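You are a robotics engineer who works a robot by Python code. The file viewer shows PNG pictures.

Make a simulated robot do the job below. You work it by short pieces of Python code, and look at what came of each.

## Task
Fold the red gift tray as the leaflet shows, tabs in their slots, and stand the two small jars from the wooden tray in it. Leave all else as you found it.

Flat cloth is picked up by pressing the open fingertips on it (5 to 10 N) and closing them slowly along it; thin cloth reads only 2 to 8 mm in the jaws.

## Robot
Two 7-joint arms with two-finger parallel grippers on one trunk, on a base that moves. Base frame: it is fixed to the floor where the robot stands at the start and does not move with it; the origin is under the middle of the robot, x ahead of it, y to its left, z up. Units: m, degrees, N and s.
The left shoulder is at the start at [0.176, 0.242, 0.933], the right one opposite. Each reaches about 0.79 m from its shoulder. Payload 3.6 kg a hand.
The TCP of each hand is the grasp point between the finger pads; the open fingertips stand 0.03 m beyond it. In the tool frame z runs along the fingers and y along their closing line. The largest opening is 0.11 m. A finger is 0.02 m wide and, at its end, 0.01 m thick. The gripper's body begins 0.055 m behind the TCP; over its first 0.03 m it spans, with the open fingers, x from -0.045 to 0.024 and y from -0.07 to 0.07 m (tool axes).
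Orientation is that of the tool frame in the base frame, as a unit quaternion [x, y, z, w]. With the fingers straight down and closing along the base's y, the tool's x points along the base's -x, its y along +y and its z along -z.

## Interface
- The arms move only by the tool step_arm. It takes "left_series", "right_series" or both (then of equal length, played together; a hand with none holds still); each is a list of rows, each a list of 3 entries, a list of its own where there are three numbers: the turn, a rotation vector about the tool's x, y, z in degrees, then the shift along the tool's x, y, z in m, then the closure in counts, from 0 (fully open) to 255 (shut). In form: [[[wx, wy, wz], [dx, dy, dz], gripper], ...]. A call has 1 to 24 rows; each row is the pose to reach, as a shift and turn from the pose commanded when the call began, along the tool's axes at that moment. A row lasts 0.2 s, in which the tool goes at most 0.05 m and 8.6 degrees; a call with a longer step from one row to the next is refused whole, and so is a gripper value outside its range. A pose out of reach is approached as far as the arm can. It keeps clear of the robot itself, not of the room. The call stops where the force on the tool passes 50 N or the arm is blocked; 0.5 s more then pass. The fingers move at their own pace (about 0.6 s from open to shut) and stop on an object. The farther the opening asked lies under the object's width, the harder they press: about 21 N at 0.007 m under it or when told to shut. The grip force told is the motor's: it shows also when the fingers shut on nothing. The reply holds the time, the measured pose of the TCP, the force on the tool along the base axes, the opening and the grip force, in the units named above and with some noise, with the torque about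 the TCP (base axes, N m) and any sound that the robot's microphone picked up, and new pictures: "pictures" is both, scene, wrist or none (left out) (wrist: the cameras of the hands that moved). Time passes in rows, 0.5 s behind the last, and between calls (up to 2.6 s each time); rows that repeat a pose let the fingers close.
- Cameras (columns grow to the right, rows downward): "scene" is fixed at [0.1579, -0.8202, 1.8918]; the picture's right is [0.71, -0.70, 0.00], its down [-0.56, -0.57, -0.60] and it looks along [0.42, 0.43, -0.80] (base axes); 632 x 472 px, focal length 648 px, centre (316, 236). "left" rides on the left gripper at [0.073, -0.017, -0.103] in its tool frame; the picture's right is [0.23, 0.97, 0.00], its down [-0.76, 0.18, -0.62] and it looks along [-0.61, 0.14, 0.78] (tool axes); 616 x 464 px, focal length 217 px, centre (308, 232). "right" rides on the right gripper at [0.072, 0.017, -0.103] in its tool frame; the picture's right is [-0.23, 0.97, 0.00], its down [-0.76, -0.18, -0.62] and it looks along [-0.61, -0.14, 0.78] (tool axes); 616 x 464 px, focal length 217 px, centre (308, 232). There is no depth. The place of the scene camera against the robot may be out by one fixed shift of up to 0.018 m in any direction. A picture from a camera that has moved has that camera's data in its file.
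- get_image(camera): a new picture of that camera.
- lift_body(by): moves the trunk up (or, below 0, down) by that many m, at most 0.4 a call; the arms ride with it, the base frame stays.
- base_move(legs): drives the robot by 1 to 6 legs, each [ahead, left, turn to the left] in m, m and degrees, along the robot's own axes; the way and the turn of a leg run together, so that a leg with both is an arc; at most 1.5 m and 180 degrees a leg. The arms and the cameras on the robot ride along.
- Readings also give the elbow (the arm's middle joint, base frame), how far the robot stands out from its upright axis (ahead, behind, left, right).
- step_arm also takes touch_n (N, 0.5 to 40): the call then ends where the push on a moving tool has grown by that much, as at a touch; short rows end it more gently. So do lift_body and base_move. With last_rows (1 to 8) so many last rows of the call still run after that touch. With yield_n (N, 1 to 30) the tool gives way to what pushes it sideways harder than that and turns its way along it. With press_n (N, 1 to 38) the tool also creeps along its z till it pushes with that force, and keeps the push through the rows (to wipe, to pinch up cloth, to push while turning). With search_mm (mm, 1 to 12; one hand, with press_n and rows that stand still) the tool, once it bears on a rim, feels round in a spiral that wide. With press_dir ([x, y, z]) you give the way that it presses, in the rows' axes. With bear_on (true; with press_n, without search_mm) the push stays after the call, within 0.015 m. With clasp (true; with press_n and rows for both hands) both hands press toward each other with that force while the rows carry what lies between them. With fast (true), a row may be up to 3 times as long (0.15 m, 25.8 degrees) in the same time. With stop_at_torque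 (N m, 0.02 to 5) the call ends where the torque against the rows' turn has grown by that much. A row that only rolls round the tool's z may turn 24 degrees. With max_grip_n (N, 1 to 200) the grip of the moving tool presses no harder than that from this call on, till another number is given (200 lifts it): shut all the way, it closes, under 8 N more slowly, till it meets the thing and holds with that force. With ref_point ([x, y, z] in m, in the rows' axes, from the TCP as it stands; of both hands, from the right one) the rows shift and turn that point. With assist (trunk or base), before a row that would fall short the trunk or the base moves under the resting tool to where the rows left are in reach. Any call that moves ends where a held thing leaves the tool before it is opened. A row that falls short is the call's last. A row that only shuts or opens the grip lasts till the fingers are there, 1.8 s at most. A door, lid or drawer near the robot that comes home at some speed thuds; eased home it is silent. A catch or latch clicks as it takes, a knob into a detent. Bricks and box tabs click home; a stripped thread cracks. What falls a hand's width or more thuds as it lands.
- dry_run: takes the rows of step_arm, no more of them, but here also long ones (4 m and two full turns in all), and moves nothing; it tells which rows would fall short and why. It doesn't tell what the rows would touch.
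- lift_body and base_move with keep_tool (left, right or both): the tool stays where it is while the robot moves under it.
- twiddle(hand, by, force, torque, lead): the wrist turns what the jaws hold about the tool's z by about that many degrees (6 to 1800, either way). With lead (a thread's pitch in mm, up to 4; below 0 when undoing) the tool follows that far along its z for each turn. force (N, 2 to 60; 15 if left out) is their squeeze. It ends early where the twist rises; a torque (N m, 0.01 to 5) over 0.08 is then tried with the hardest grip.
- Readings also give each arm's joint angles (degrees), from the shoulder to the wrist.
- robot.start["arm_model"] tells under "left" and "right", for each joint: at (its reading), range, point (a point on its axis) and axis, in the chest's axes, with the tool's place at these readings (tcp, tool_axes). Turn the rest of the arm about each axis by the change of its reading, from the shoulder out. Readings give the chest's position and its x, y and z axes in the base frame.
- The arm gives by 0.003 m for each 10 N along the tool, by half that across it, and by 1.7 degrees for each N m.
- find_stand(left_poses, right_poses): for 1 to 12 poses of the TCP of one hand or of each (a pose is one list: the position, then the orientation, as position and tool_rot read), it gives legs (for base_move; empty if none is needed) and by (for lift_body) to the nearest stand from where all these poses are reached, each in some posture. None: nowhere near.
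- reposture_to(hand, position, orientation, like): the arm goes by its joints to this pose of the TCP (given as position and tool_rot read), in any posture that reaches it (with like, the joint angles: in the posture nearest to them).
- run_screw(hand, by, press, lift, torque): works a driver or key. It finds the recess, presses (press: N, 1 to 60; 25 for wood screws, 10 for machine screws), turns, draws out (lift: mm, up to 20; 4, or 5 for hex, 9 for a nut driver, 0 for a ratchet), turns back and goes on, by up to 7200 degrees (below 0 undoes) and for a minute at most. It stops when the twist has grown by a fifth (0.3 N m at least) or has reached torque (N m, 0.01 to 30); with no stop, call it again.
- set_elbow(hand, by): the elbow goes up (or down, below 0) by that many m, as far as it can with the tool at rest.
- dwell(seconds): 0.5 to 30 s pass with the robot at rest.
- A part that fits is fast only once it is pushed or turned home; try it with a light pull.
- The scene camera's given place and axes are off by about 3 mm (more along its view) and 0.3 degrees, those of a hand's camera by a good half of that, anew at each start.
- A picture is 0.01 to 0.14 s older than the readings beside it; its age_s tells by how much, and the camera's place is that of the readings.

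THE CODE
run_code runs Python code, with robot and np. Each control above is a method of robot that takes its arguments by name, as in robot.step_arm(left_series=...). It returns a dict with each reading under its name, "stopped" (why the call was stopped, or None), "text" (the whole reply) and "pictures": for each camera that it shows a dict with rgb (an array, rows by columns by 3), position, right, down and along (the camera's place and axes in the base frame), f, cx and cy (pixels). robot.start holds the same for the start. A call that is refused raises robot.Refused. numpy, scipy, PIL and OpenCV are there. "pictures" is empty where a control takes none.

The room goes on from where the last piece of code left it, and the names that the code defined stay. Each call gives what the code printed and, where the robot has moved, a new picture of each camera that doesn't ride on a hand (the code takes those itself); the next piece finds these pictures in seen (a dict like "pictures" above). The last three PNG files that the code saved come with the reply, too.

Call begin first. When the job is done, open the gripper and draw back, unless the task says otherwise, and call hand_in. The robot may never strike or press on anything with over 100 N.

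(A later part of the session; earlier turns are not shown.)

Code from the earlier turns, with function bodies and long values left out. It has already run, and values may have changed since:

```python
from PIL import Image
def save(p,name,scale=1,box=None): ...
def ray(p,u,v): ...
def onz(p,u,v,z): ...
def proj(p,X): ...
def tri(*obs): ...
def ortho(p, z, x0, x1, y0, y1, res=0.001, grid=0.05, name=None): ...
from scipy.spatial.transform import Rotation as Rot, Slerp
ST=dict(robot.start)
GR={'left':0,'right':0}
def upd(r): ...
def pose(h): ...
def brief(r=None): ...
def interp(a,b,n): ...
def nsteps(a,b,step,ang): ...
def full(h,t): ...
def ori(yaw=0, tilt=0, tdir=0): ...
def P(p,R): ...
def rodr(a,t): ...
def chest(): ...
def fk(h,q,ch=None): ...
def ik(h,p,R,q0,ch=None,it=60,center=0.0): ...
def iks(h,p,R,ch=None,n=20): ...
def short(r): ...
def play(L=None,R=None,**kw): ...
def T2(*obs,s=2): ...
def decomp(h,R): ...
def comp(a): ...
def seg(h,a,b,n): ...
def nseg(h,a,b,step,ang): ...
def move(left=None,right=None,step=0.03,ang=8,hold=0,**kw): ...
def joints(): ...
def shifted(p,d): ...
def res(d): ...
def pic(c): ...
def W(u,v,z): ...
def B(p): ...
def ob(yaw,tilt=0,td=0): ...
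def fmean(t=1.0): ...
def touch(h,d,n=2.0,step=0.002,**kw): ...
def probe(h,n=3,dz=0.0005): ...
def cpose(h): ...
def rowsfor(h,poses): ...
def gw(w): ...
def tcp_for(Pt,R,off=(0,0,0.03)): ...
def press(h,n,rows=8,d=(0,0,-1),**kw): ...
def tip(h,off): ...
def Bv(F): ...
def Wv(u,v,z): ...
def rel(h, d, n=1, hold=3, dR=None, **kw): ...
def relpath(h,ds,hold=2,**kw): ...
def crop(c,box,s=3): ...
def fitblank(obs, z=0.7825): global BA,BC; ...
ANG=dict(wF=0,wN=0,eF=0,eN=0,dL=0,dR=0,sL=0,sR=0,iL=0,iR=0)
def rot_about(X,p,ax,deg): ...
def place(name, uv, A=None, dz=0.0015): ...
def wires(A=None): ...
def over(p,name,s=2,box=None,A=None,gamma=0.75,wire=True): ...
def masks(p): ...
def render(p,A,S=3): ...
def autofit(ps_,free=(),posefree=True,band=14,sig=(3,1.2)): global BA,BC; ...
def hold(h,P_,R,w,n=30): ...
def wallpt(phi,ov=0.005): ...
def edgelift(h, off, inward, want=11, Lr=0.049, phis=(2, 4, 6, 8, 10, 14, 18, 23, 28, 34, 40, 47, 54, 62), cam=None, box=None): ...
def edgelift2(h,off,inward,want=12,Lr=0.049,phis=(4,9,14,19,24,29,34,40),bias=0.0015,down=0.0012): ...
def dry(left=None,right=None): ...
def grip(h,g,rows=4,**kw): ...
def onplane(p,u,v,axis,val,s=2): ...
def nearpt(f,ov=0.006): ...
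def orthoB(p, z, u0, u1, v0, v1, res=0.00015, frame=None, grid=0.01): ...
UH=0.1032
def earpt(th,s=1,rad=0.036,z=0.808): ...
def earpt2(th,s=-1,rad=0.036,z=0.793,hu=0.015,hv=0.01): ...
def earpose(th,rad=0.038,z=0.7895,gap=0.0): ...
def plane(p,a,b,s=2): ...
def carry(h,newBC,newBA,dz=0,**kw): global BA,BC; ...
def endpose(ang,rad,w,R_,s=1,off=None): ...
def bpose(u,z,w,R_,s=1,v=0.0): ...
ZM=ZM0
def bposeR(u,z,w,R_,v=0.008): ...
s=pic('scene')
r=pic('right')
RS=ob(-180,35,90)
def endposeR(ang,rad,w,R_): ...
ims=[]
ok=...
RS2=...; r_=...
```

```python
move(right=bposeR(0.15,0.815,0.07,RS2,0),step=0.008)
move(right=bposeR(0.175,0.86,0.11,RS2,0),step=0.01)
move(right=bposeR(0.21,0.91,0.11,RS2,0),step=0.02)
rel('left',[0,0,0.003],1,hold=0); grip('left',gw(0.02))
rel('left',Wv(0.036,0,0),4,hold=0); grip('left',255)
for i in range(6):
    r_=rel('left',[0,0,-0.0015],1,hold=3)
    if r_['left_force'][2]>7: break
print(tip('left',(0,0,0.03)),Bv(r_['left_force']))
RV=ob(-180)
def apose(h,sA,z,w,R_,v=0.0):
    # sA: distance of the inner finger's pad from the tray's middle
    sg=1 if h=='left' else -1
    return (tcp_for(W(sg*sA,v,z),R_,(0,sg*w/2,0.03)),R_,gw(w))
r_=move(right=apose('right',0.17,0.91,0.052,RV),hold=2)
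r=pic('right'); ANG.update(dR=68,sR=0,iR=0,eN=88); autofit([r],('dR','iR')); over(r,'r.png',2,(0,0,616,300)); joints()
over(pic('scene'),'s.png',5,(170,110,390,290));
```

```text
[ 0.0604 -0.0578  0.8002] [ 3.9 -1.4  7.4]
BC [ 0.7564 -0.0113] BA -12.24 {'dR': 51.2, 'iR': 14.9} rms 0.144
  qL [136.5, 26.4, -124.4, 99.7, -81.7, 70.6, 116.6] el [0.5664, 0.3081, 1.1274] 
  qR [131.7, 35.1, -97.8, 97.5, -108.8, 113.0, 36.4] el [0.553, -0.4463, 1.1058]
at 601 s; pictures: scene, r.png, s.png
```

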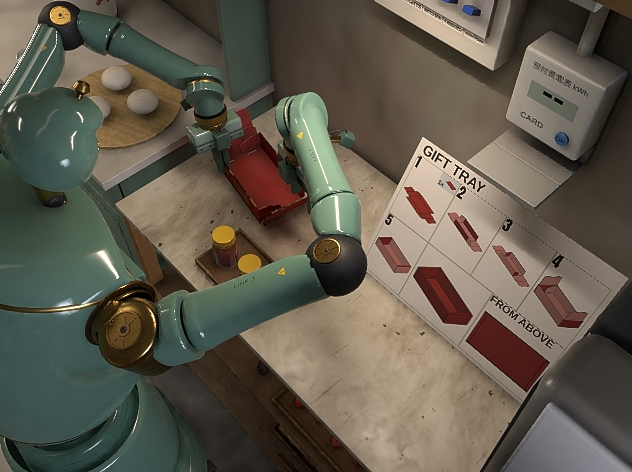

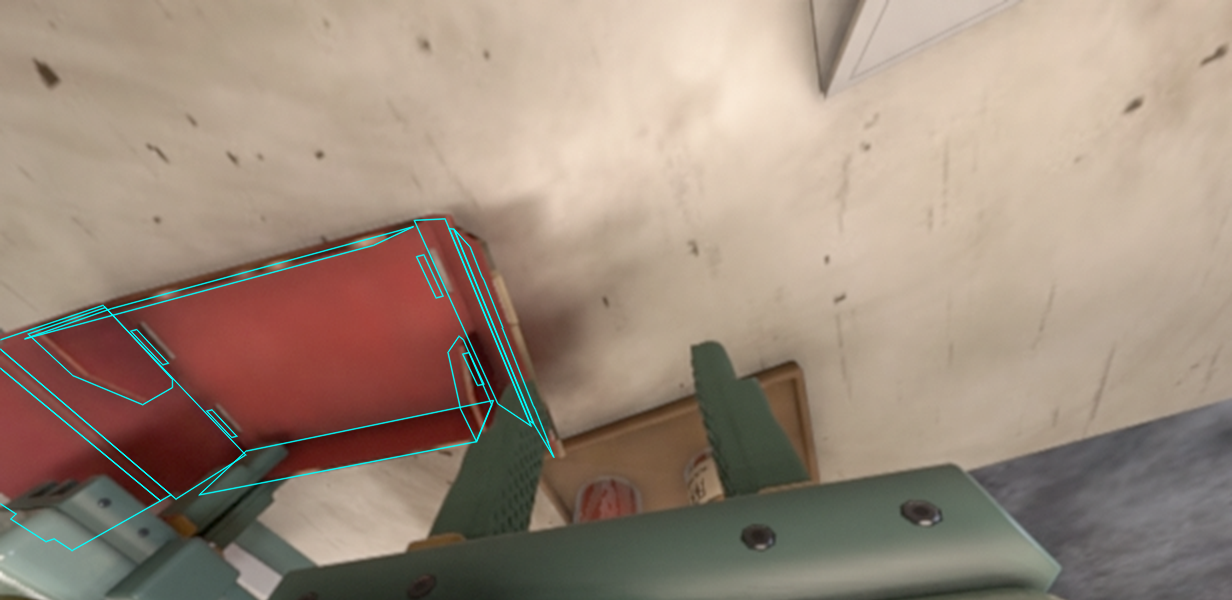

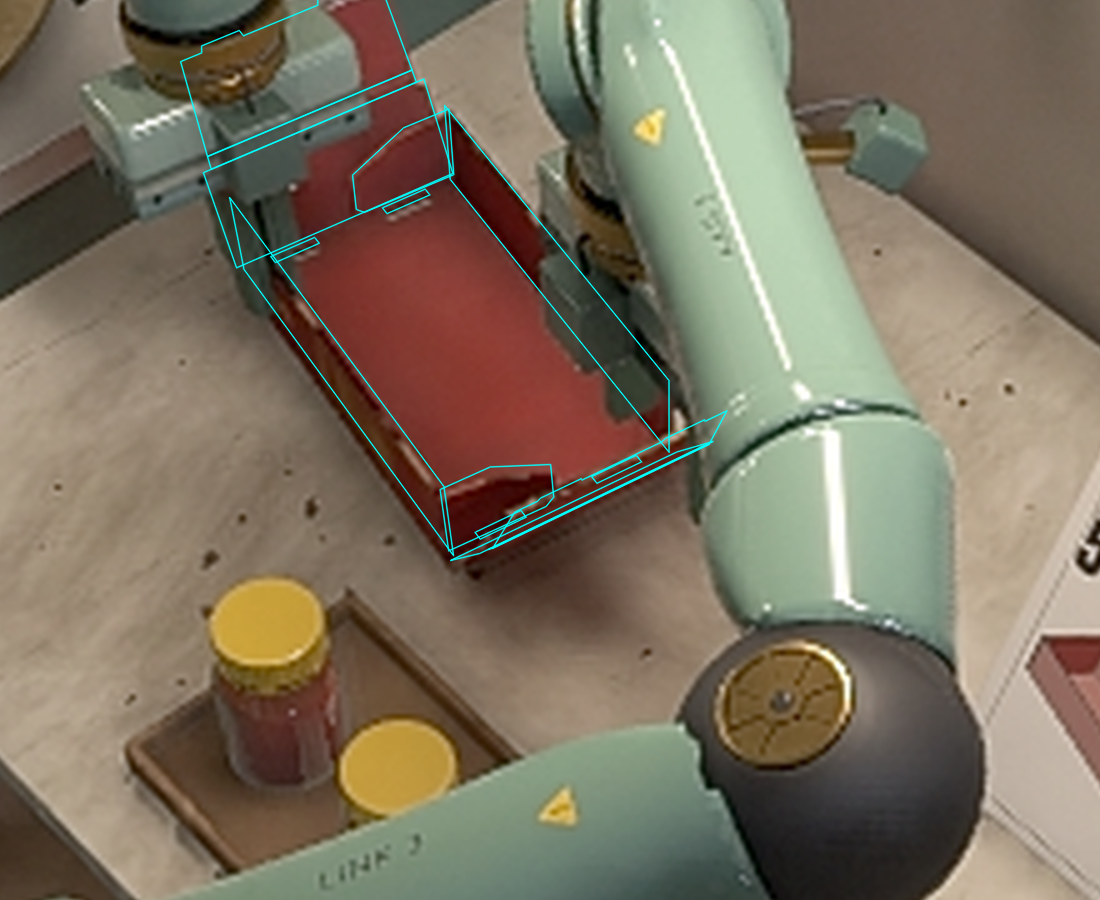

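```python
fitblank([(r,437,270,(-0.0968,0.0293)),(r,159,341,(0.0968,0.0293)),(r,225,417,(0.0968,-0.0293))],z=0.7815)
BC=np.array([0.7555,-0.0145]); BA=-12.0
RV=ob(-180)
def flappt(psi,d=0.036):
    a=np.radians(psi); h2=np.array([UH,0.8303])+0.0063*np.array([-np.sin(a/2),np.cos(a/2)])
    c=h2+d*np.array([-np.sin(a),np.cos(a)])+0.0015*np.array([np.cos(a),np.sin(a)])
    # distance of the pad: back corner touches under 90 degrees, pad corner above
    back=0.009*np.clip((100-psi)/20,0,1)
    return c[0]+back,c[1]
w=0.052
move(right=apose('right',0.183,0.90,w,RV),step=0.01)
r_=move(right=apose('right',0.183,0.852,w,RV),step=0.008,touch_n=3); print(r_['stopped'])
ims=[]
def snap(h):
    ims.append(over(pic(h),None,2,(130,40,440,290) if h=='right' else (170,40,480,290),wire=False))
def show(name='m.png',nc=2):
    k=list(ims)
    while len(k)%nc: k.append(k[-1]*0)
    Image.fromarray(np.vstack([np.hstack(k[i:i+nc]) for i in range(0,len(k),nc)])).save(name)
def run(h,pts,w,R_,hold=2):
    S=[apose(h,s_,z,w,R_) for s_,z in pts]; S+=[S[-1]]*hold
    r_=play(**{'L' if h=='left' else 'R':S}); sg=1 if h=='left' else -1; o='left' if h=='right' else 'right'
    print(np.round(pts[-1],4),tip(h,(0,sg*ST[h+'_grip_width']/2,0.03)),Bv(r_[h+'_force']),Bv(r_[o+'_force']),'w %.4f g %.1f'%(ST[h+'_grip_width'],ST[h+'_grasp_force']),r_['stopped'],short(r_),[x for x in r_['text'].split('\n') if 'sound' in x.lower() or 'click' in x.lower()])
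    snap(h); return np.linalg.norm(r_[h+'_force'])
for pts_ in ([(0.175,0.852),(0.167,0.853),(0.159,0.855),(0.151,0.858),(0.143,0.861),(0.135,0.864),(0.127,0.867),(0.119,0.869),(0.112,0.870)],
             [flappt(p) for p in (10,17,24,31,38,45)],[flappt(p) for p in (52,59,66,73)],[flappt(p) for p in (80,86,92)]):
    if run('right',pts_,w,RV)>10: break
show()
```

```text
blank [  0.7575  -0.0175 -12.4793] res 0.0014743851445256223
None
[0.112 0.87 ] [-0.1127 -0.0013  0.8706] [-0.3  0.3  0.5] [ 1.2 -0.7  8. ] w 0.0516 g 0.2 None False []
[0.0854 0.8626] [-0.0862  0.0005  0.8619] [-2.8 -0.5 -0.5] [ 0.9 -0.9  8.2] w 0.0514 g 0.1 None False []
[0.0745 0.8473] [-0.075  0.001  0.848] [-1.3  0.4  0.9] [ 2.  -1.5  8.8] w 0.0515 g 0.0 None False []
[0.0662 0.8349] [-0.0656 -0.0015  0.8338] [-0.3 -1.4  1.6] [0.7 0.1 7.7] w 0.0517 g 0.1 None False []
at 610 s; pictures: scene, m.png
```

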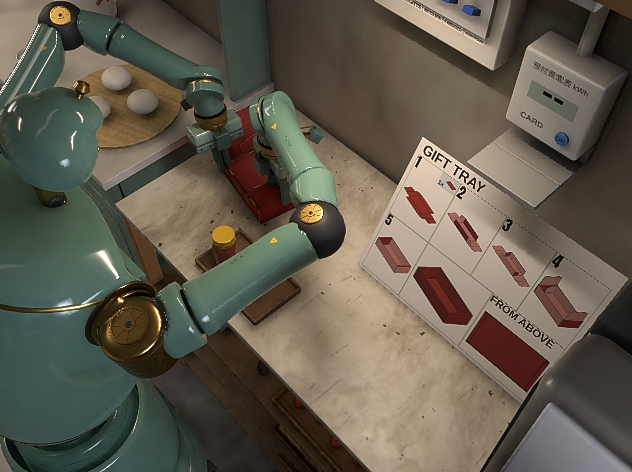

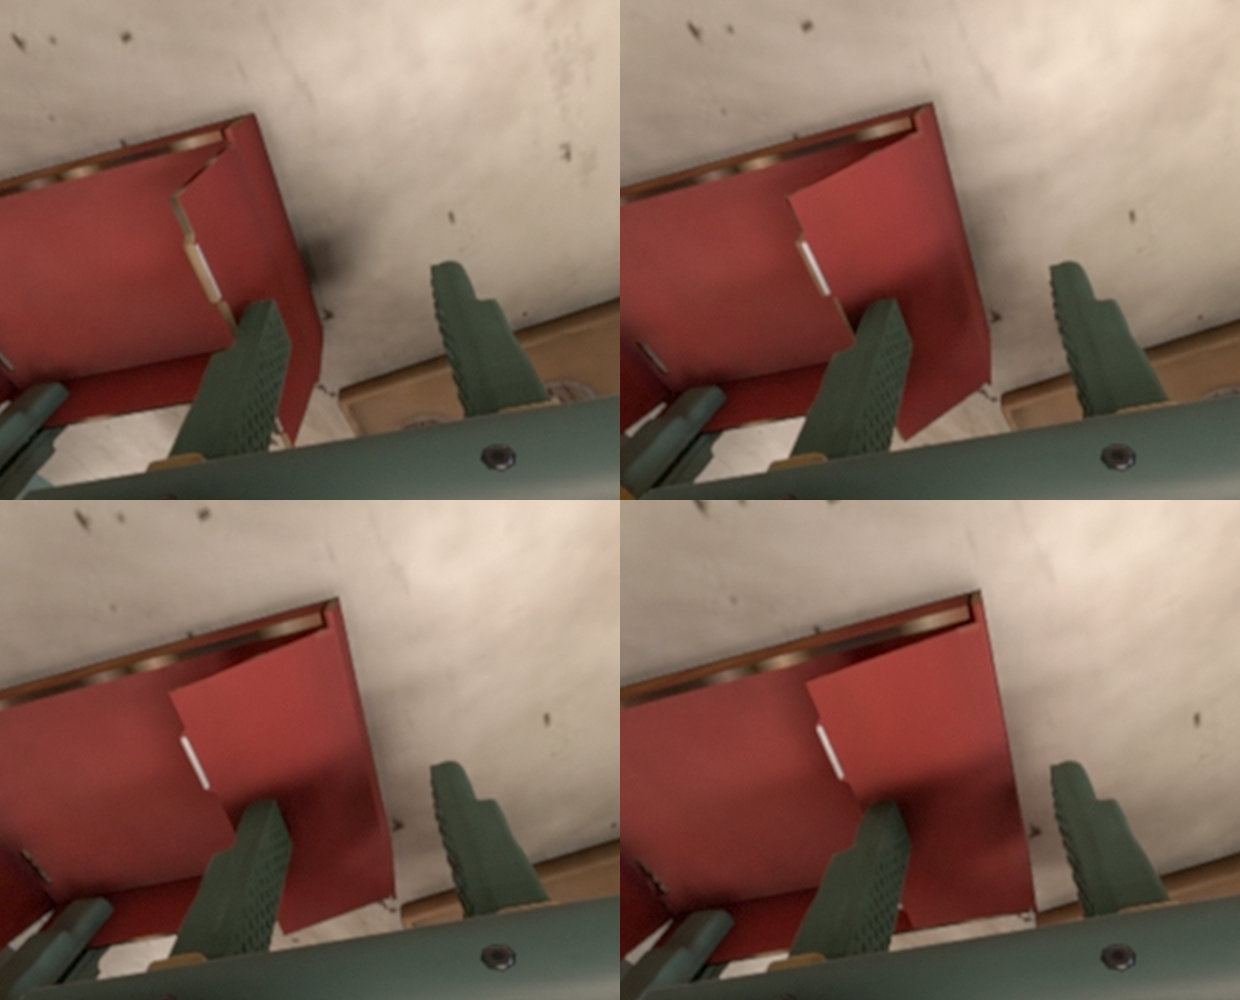

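```python
ims=[]; DS=0.002
def run2(h,psis,R_,sB=0.1065,d=0.036,hold=2,DS=0.002):
    S=[]
    for p in psis:
        sA,z=flappt(p,d); sA+=DS; w=sB+DS-sA
        S.append(apose(h,sA,z,w,R_))
    S+=[S[-1]]*hold
    r_=play(**{'L' if h=='left' else 'R':S}); sg=1 if h=='left' else -1; o='left' if h=='right' else 'right'
    print(psis[-1],tip(h,(0,sg*ST[h+'_grip_width']/2,0.03)),Bv(r_[h+'_force']),Bv(r_[o+'_force']),'w %.4f g %.1f'%(ST[h+'_grip_width'],ST[h+'_grasp_force']),r_['stopped'],short(r_),[x for x in r_['text'].split('\n') if 'sound' in x.lower() or 'click' in x.lower()])
    snap(h); return np.linalg.norm(r_[h+'_force'])
w=0.044
f=run('right',[(0.066,0.832),(0.0655,0.828),(0.0655,0.824),(0.066,0.820)],0.044,RV)
if f<10: f=run('right',[(0.067,0.817),(0.068,0.814)],0.040,RV)
if f<10: f=run2('right',[132],RV,hold=3)
if f<10: f=run2('right',[142],RV,hold=3)
show()
```

```text
[0.066 0.82 ] [-0.0649  0.0005  0.8207] [-0.6 -0.6  0.7] [1.  0.2 8.3] w 0.0436 g 0.0 None False []
[0.068 0.814] [-0.0698  0.0006  0.8143] [0.3 1.1 1.6] [ 1.6 -0.5  8.8] w 0.0396 g 0.1 None False []
132 [-0.0705 -0.0007  0.8099] [0.5 1.4 2.8] [1.1 0.1 7.9] w 0.0369 g 0.7 None False []
142 [-0.0767 -0.0009  0.8061] [ 1.  -1.   2.8] [0.3 0.6 8.3] w 0.0334 g 0.5 None False []
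at 614 s; pictures: scene, m.png
```

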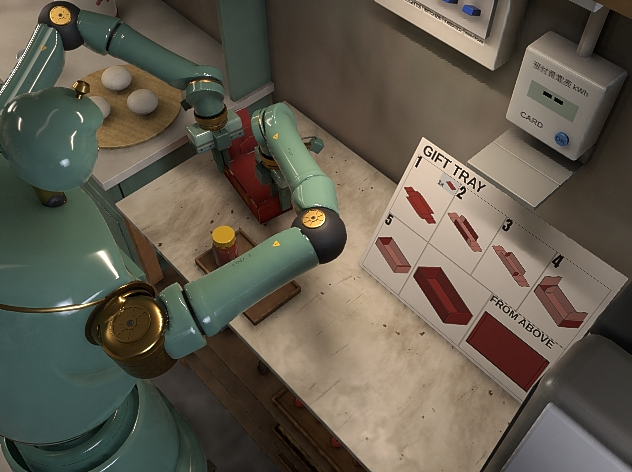

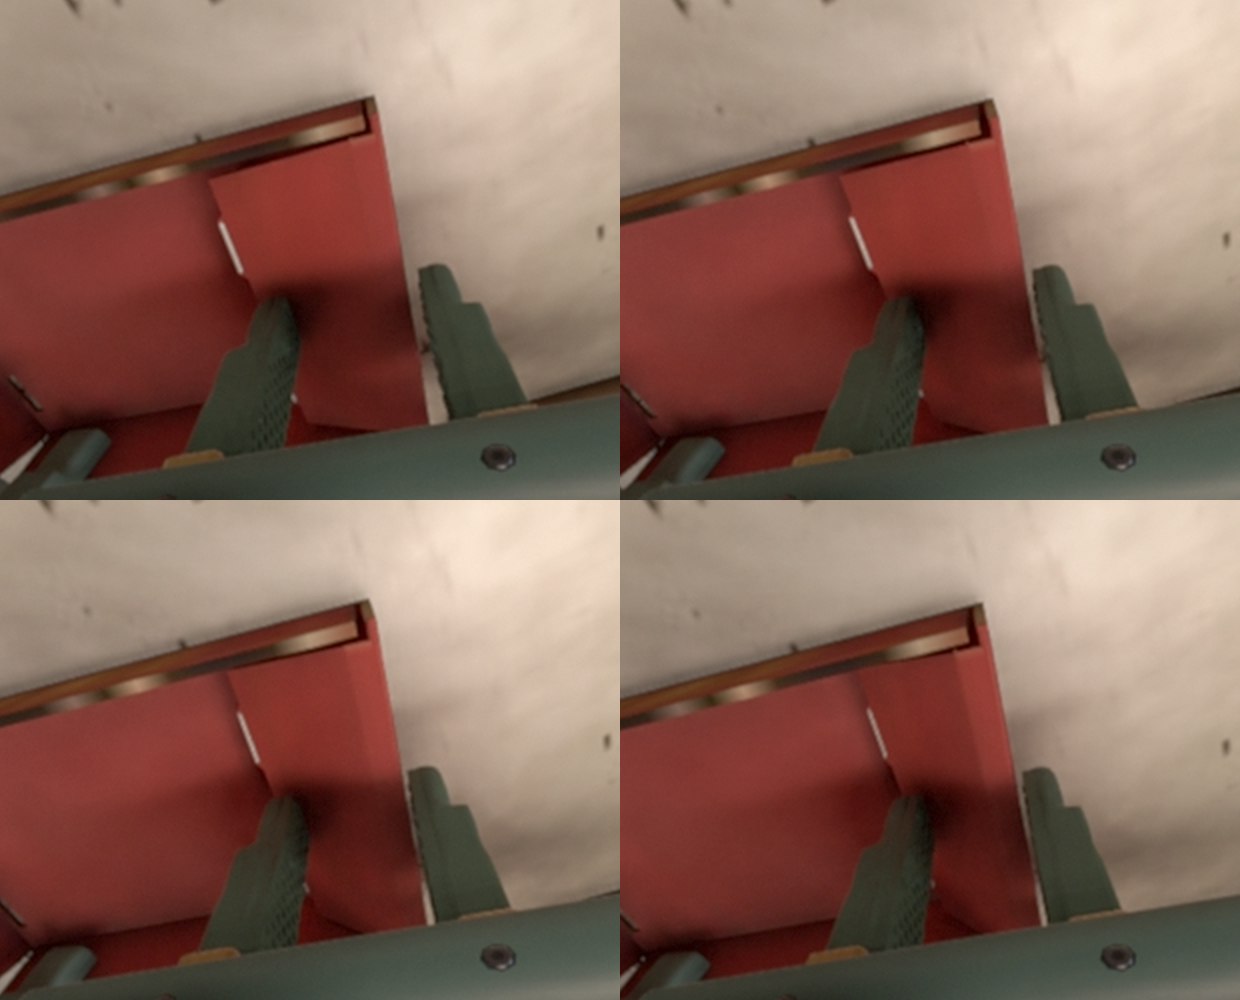

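```python
ims=[]
for p in (151,159,167,174):
    f=run2('right',[p],RV,hold=3)
    if f>14: break
show()
```

```text
151 [-0.0788  0.0017  0.8005] [1.9 0.1 2.3] [ 0.2 -0.   7.9] w 0.0289 g 0.3 None False []
159 [-0.085   0.0003  0.7999] [1.4 1.2 0.3] [-0.5  0.4  7.9] w 0.0240 g 1.1 None False []
167 [-0.087   0.0003  0.7988] [4.3 1.5 6.2] [-0.8 -0.2  9.1] w 0.0217 g 8.6 None False []
174 [-0.0876 -0.0001  0.7989] [6.1 1.2 9.4] [-1.1  0.5  8.4] w 0.0201 g 17.4 None False []
at 618 s; pictures: scene, m.png
```

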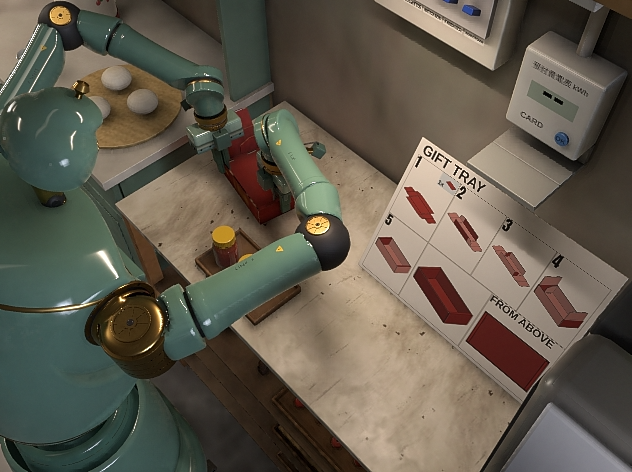

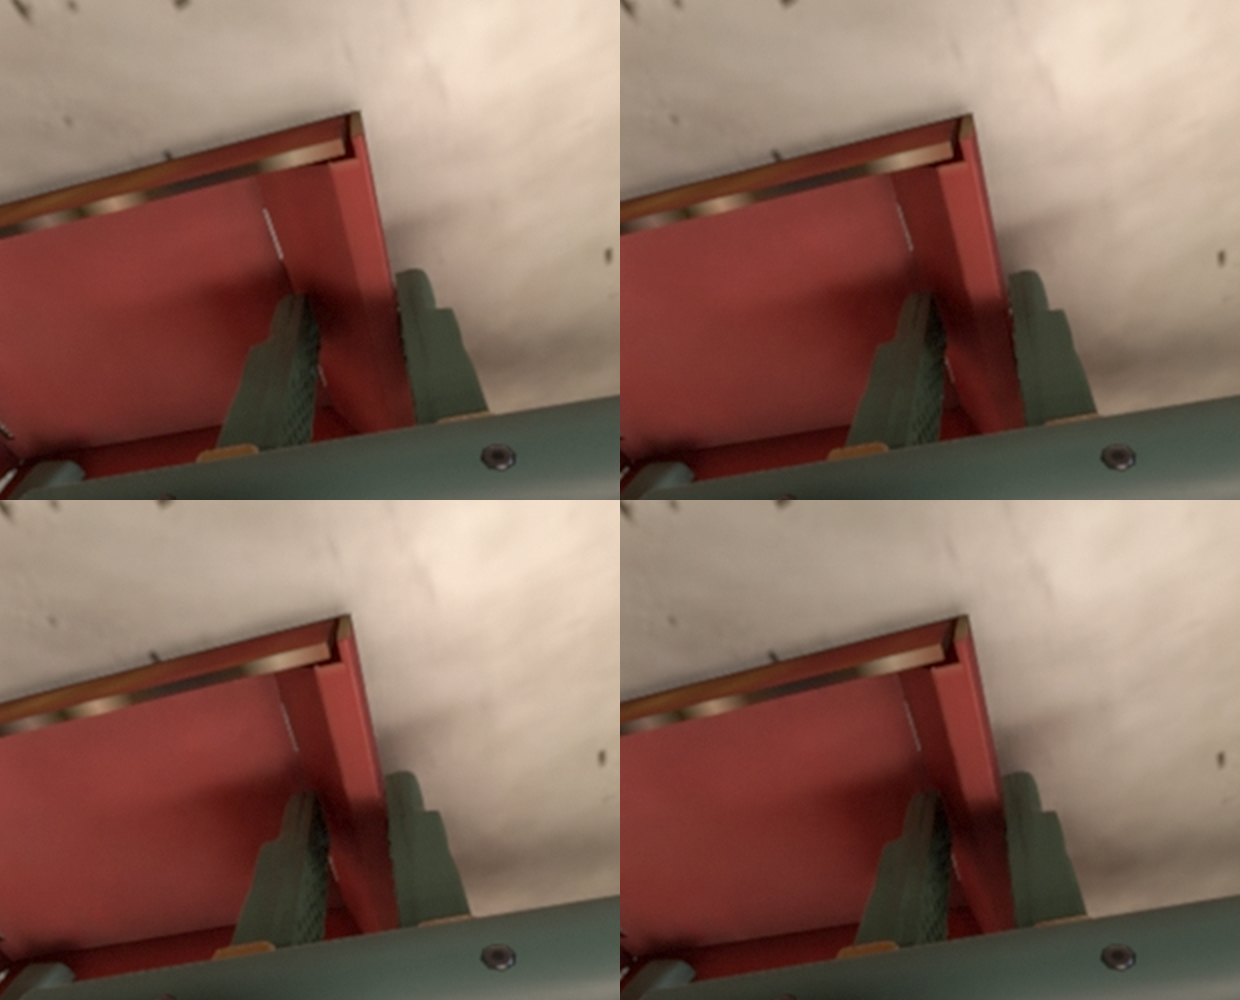

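```python
ims=[]
def stat(h,r_):
    o='left' if h=='right' else 'right'
    print(tip(h,(0,0,0.03)),Bv(r_[h+'_force']),Bv(r_[o+'_force']),'w %.4f g %.1f'%(ST[h+'_grip_width'],ST[h+'_grasp_force']),r_['stopped'],[x for x in r_['text'].split('\n') if 'sound' in x.lower() or 'click' in x.lower()]); snap(h)
r_=rel('right',[0,0,0.002],1); stat('right',r_)
r_=rel('right',[0,0,0.002],1); stat('right',r_)
r_=grip('right',255,5); stat('right',r_)
r_=rel('right',[0,0,0.001],1); stat('right',r_)
show(); print(r_['text'])
```

```text
[-0.0976 -0.0002  0.7987] [6.3 0.6 6.7] [-1.9  0.7  7.6] w 0.0201 g 18.0 None []
[-0.0981 -0.0003  0.7988] [6.8 0.8 1.7] [-3.2  0.3  7.8] w 0.0201 g 18.5 None []
[-0.0981 -0.0003  0.7988] [5.7 0.3 1.5] [-3.  -0.3  7.7] w 0.0201 g 18.1 None []
[-0.0981 -0.0003  0.7988] [5.7 0.6 1.7] [-1.9  0.5  8. ] w 0.0201 g 17.8 None []
time_s: 621.8
left_position: [0.7127, 0.0598, 0.8305]
left_tool_rot: [0.778, 0.624, -0.055, 0.046]
left_force: [0.1, -2.0, 8.0]
left_mean force: [-0.65, -2.67, 8.0]
left_wrist_torque: [0.01, -0.05, -0.06]
left_grip_width: 0.0022
left_grasp_force: 21.0
left_joint angles: [136.5, 26.3, -124.4, 99.8, -81.7, 70.4, 116.7]
left_elbow: [0.5672, 0.3097, 1.1295]
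right_position: [0.7347, -0.1109, 0.8288]
right_tool_rot: [0.994, -0.105, 0.001, -0.008]
right_force: [1.8, 5.4, 1.7]
right_mean force: [1.95, 6.18, 1.97]
right_wrist_torque: [0.62, -0.27, -0.28]
right_grip_width: 0.0201
right_grasp_force: 17.8
right_joint angles: [116.8, 20.1, -97.8, 89.3, -114.4, 101.0, 49.3]
right_elbow: [0.6007, -0.3718, 1.0435]
right joints allow a turn about the tool's z of: [150.0, -220.0]
trunk travel left (down, up): [-0.129, 0.634]
robot x, y, heading: [0.1577, -0.0504, 0.2]
stands out: [0.671, 0.319, 0.433, 0.387]
chest position: [0.2812, -0.0497, 1.0156]
chest axes: [[0.9407, 0.0021, -0.3391], [-0.0023, 1.0, -0.0002], [0.3391, 0.0009, 0.9407]]
at 622 s; pictures: scene, m.png
```

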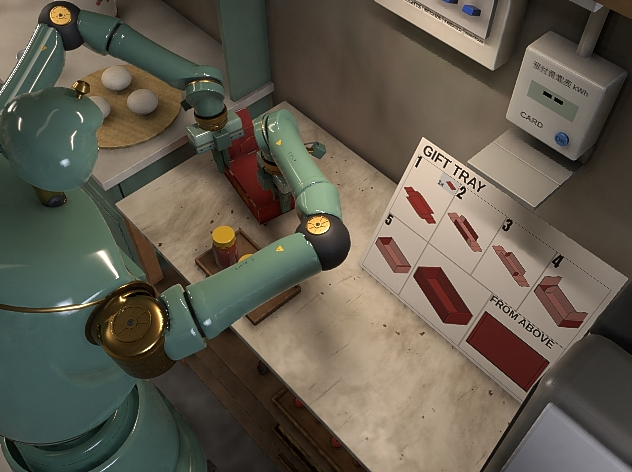

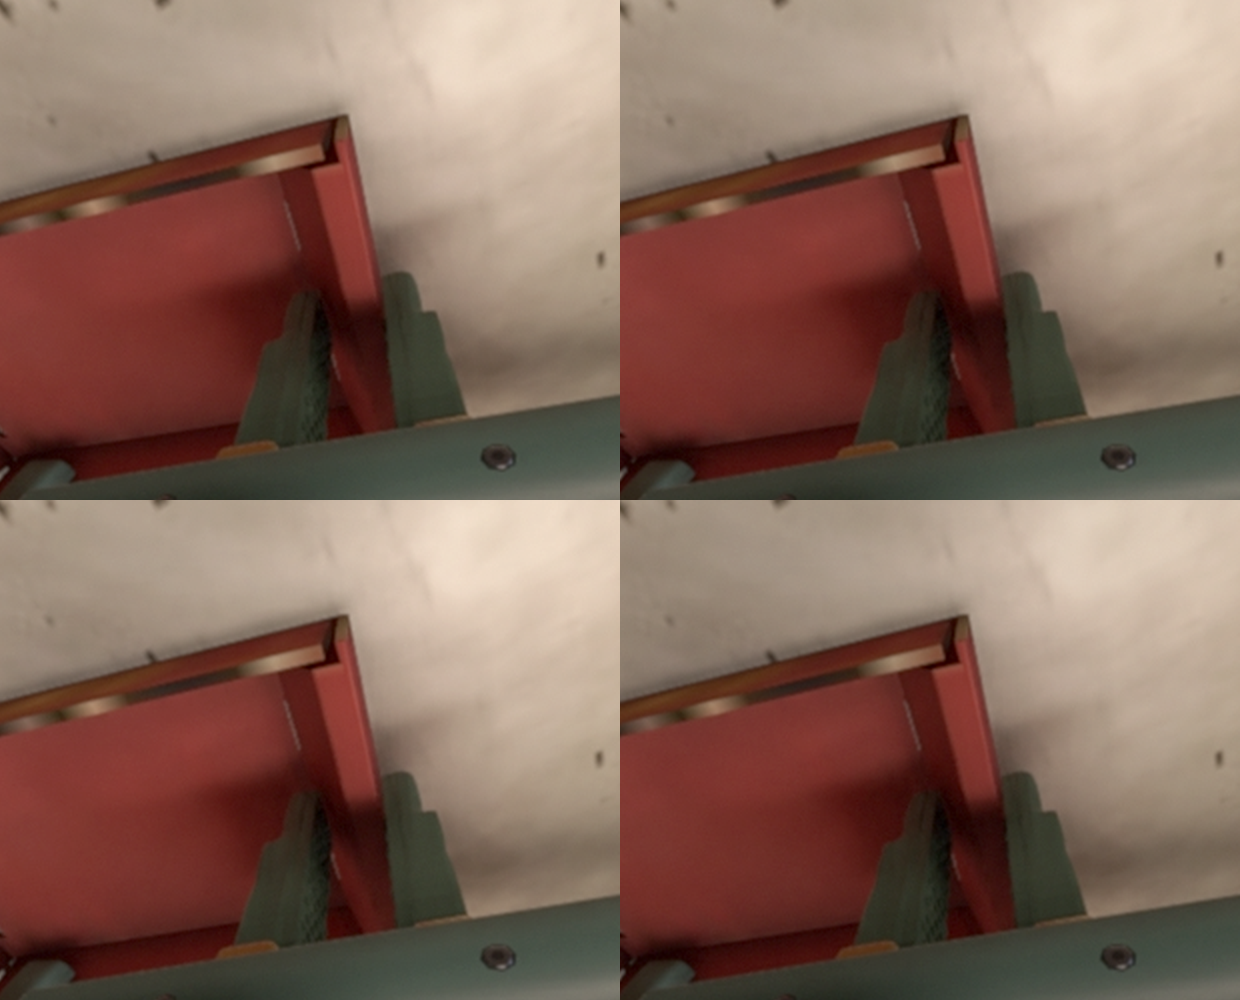

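```python
ims=[]
def turn(h,axisB,deg,pivot=(0,0,0.03),d=(0,0,0),n=2,hold=3):
    p,R_=pose(h); ax=R_.inv().apply(Wv(*axisB)); rows=[]
    for i in list(range(1,n+1))+[n]*hold:
        dR=Rot.from_rotvec(ax*np.radians(deg)*i/n); sh=np.array(pivot)-dR.apply(pivot)+R_.inv().apply(Wv(*d))*i/n
        rows.append([[float(x) for x in dR.as_rotvec(degrees=True)],[float(x) for x in sh],GR[h]])
    return upd(robot.step_arm(**{h+'_series':rows}))
# +v axis, positive angle lifts the +u side
print(Rot.from_rotvec(Wv(0,1,0)*0.1).apply(Wv(1,0,0)))
for i in range(4):
    r_=turn('right',(0,1,0),3,d=(0,0,0.0004)); stat('right',r_); print('  T',r_['right_wrist_torque'])
    if ST['right_grip_width']<0.012: break
show()
```

```text
[0.2069 0.9733 0.0998]
[-0.0996 -0.0012  0.7996] [ 3.7 -0.9  0.9] [-1.3 -0.4  8.4] w 0.0161 g 17.9 None []
  T [0.14, -0.01, -0.08]
[-0.1015 -0.0005  0.7994] [-0.3 -0.9  0.6] [-1.5 -1.2  8.4] w 0.0134 g 13.8 None []
  T [-0.03, -0.02, -0.16]
[-0.1016 -0.0006  0.7986] [1.2 0.3 1. ] [-2.2  0.1  7.9] w 0.0130 g 21.0 None []
  T [-0.08, 0.1, -0.21]
[-0.1012  0.0005  0.8005] [3.8 0.9 0.4] [-1.8 -0.6  9.3] w 0.0135 g 20.8 None []
  T [-0.56, 0.17, -0.21]
at 626 s; pictures: scene, m.png
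```

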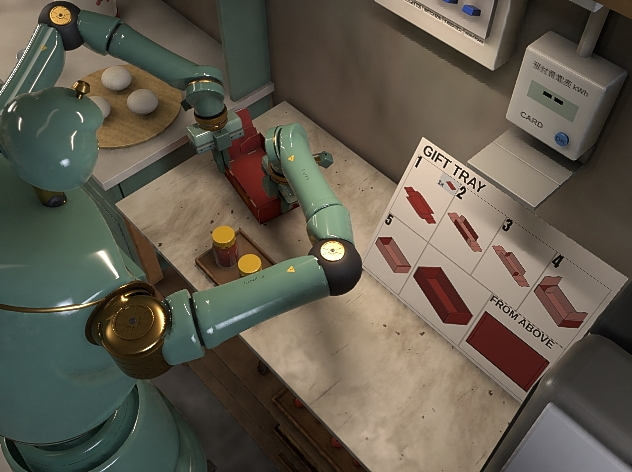

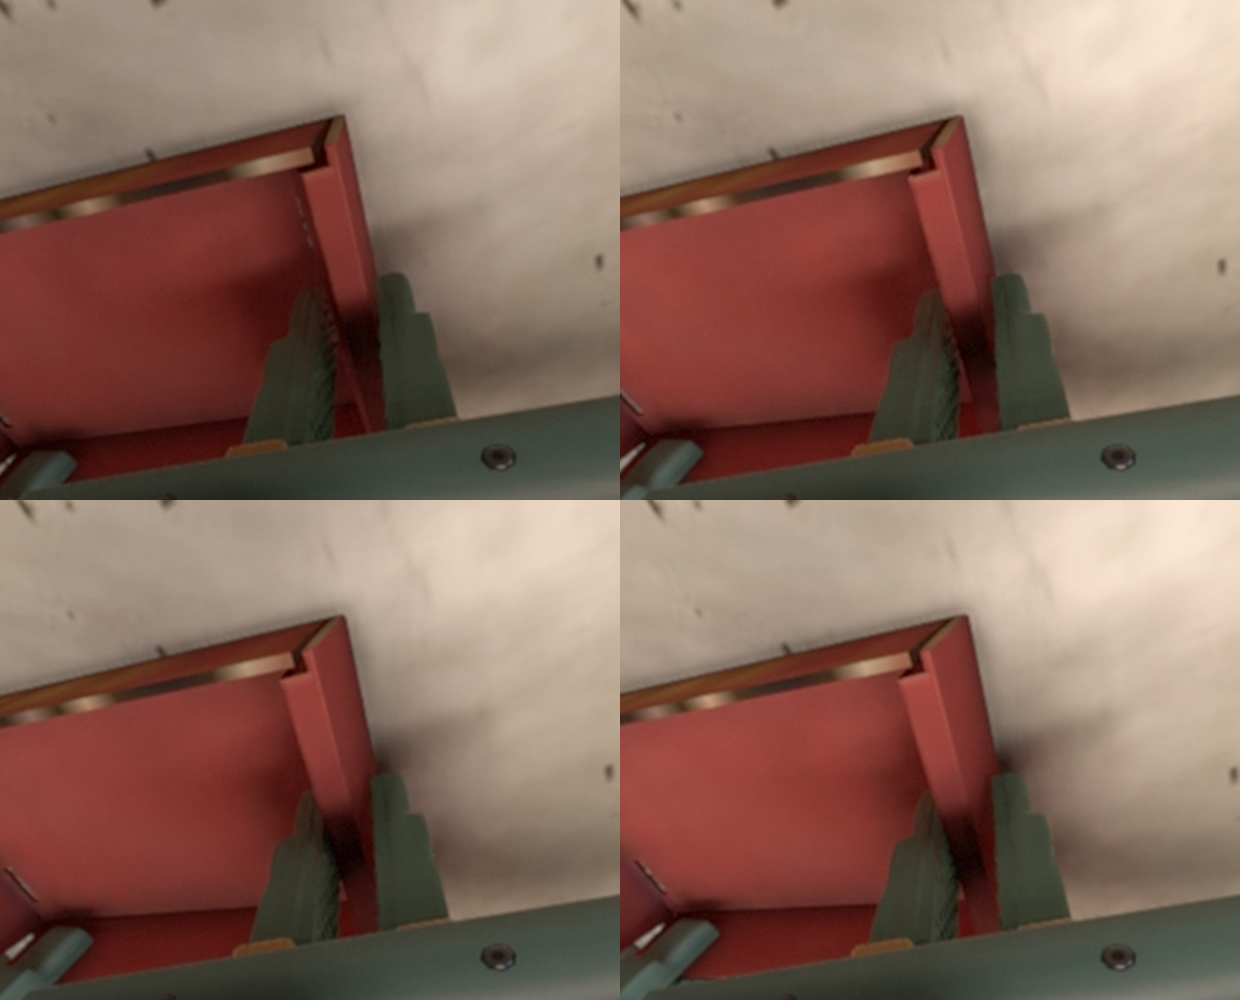

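```python
ims=[]
KNOWN=set(x.split(':')[0] for x in r_['text'].split('\n'))
def extra(r_): return [x for x in r_['text'].split('\n') if x.split(':')[0] not in KNOWN]
print(KNOWN)
def stat(h,r_):
    o='left' if h=='right' else 'right'
    print(tip(h,(0,0,0.03)),Bv(r_[h+'_force']),Bv(r_[o+'_force']),'w %.4f g %.1f'%(ST[h+'_grip_width'],ST[h+'_grasp_force']),r_[h+'_wrist_torque'],r_['stopped'],extra(r_)); snap(h)
for i in range(4):
    r_=turn('right',(0,1,0),-3); stat('right',r_)
show()
```

```text
{'trunk travel left (down, up)', 'chest position', 'left_force', 'time_s', 'left_grasp_force', 'right_mean force', 'left_mean force', 'stands out', 'left_grip_width', 'robot x, y, heading', 'right_tool_rot', 'right_wrist_torque', 'chest axes', 'right_force', 'right_grip_width', 'right_joint angles', 'left_joint angles', 'left_wrist_torque', 'right_elbow', 'right_position', 'left_tool_rot', 'right_grasp_force', "right joints allow a turn about the tool's z of", 'left_elbow', 'left_position'}
[-0.1014 -0.0007  0.8001] [-1.1  1.8  1.5] [-0.  -0.6  8.7] w 0.0128 g 21.1 [-0.13, 0.02, -0.2] None []
[-0.1024 -0.0016  0.8012] [-1.8  0.4  1.3] [-2.2 -1.   8.6] w 0.0122 g 21.5 [0.11, 0.06, -0.17] None []
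[-0.1024 -0.0005  0.7999] [-1.8  0.8  0.4] [-0.3  0.3  9.2] w 0.0092 g 21.1 [-0.29, 0.1, -0.05] None []
[-0.1023  0.0005  0.8005] [-1.6  1.2  0.9] [ 1.5 -0.8  9. ] w 0.0086 g 21.2 [-0.02, 0.02, -0.07] None []
at 631 s; pictures: scene, m.png
```

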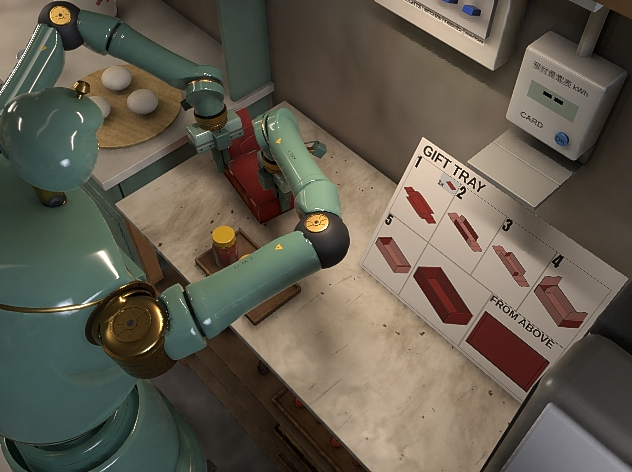

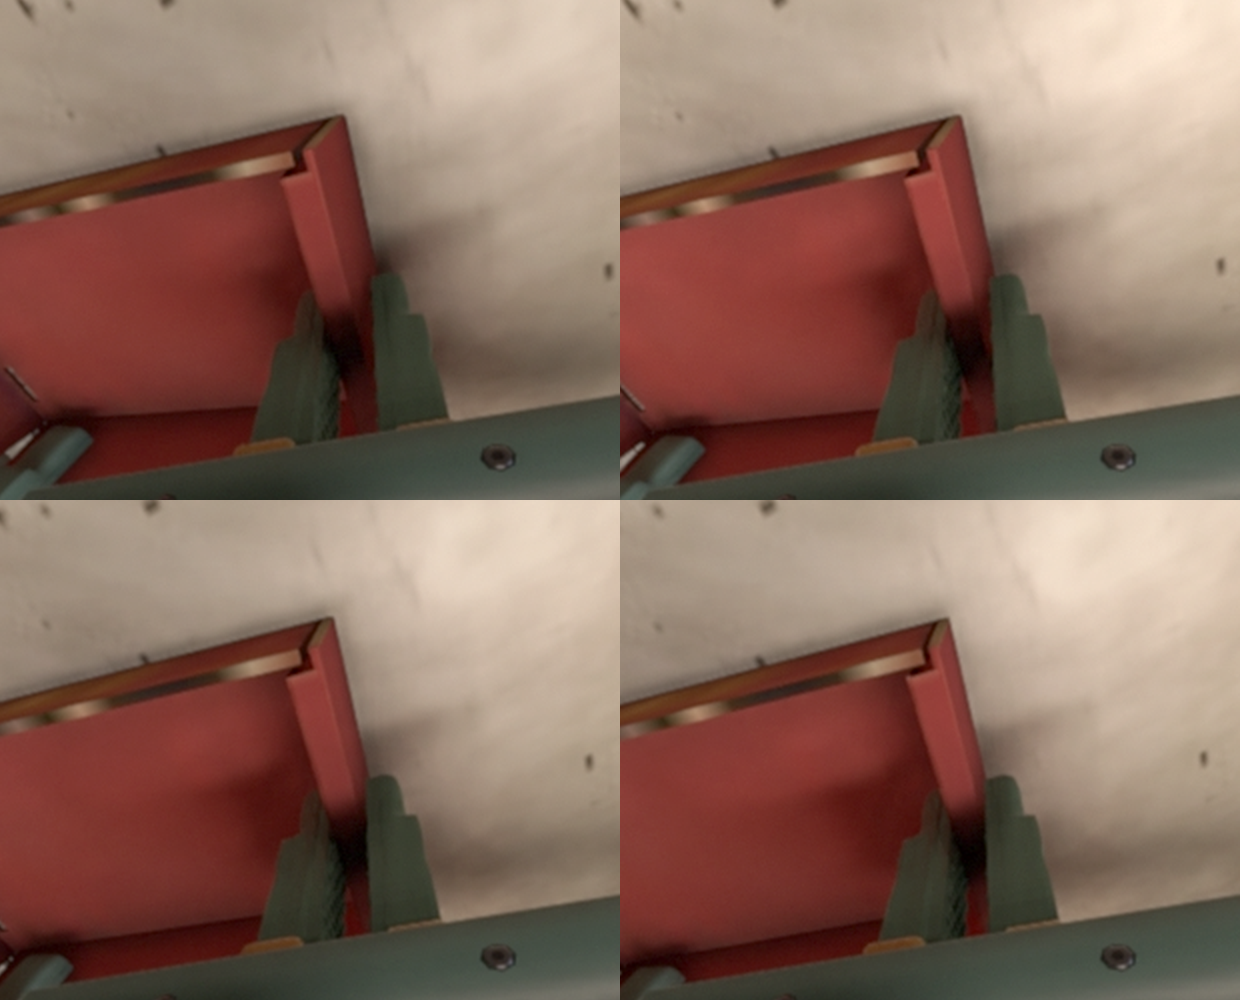

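```python
ims=[]
r_=turn('right',(0,1,0),-3,d=(0,0,-0.001)); stat('right',r_)
r_=turn('right',(0,1,0),3); stat('right',r_)
r_=grip('right',gw(0.014),5); stat('right',r_)
r_=grip('right',gw(0.022),5); stat('right',r_)
show()
```

```text
[-0.1026  0.0009  0.7998] [-6.3  1.3  2.8] [2.4 0.9 7.9] w 0.0092 g 21.0 [0.42, -0.04, 0.04] None []
[-0.1025  0.0006  0.8017] [-1.3  1.1  1.7] [ 1.1 -0.1  7.8] w 0.0088 g 20.8 [0.03, 0.02, -0.15] None []
[-0.0997  0.0001  0.8011] [ 0.2 -1.  -1.1] [2.  0.8 9.6] w 0.0137 g 0.0 [-0.03, 0.02, 0.0] None []
[-0.0997  0.0003  0.8008] [-0.1  0.7  0.1] [2.2 0.2 8.7] w 0.0219 g 0.0 [0.03, -0.01, 0.01] None []
at 636 s; pictures: scene, m.png
```

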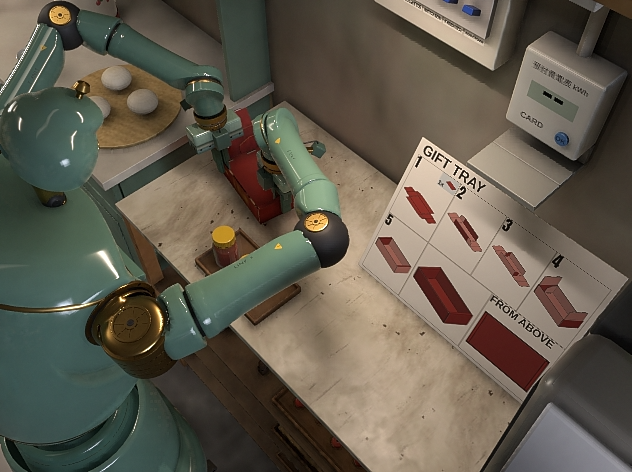

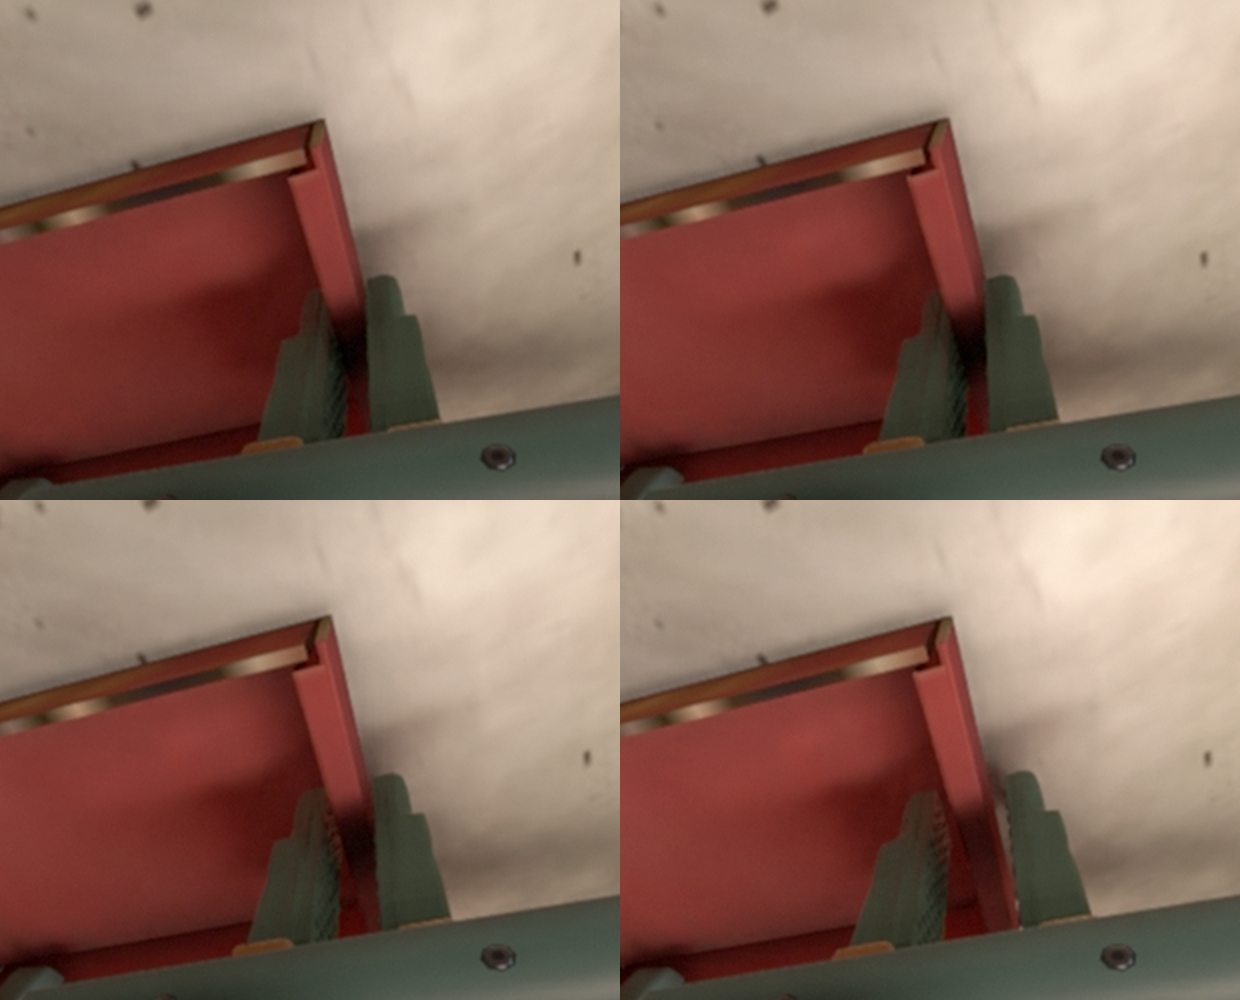

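```python
rel('right',[0,0,0.06],4,hold=0)
r_=move(right=(W(-0.14,0,0.89),ob(-90,0,0),0),hold=1); brief(r_)
ANG.update(dR=90,sR=90,iR=90,eN=90)
r=pic('right'); over(r,'r.png',4,(150,0,460,220),wire=False); over(r,'r2.png',2,(0,0,616,300));
```

```text
t=640.2 stop=None
  l p=[0.713  0.0626 0.8301] F=[0.9, 1.1, 8.4] T=[-0.06, 0.01, 0.01] w=0.0022 g=20.3
  r p=[ 0.7278 -0.1509  0.8884] F=[0.0, 0.2, 0.4] T=[0.02, 0.0, 0.0] w=0.1102 g=0.0
at 640 s; pictures: scene, r.png, r2.png
```

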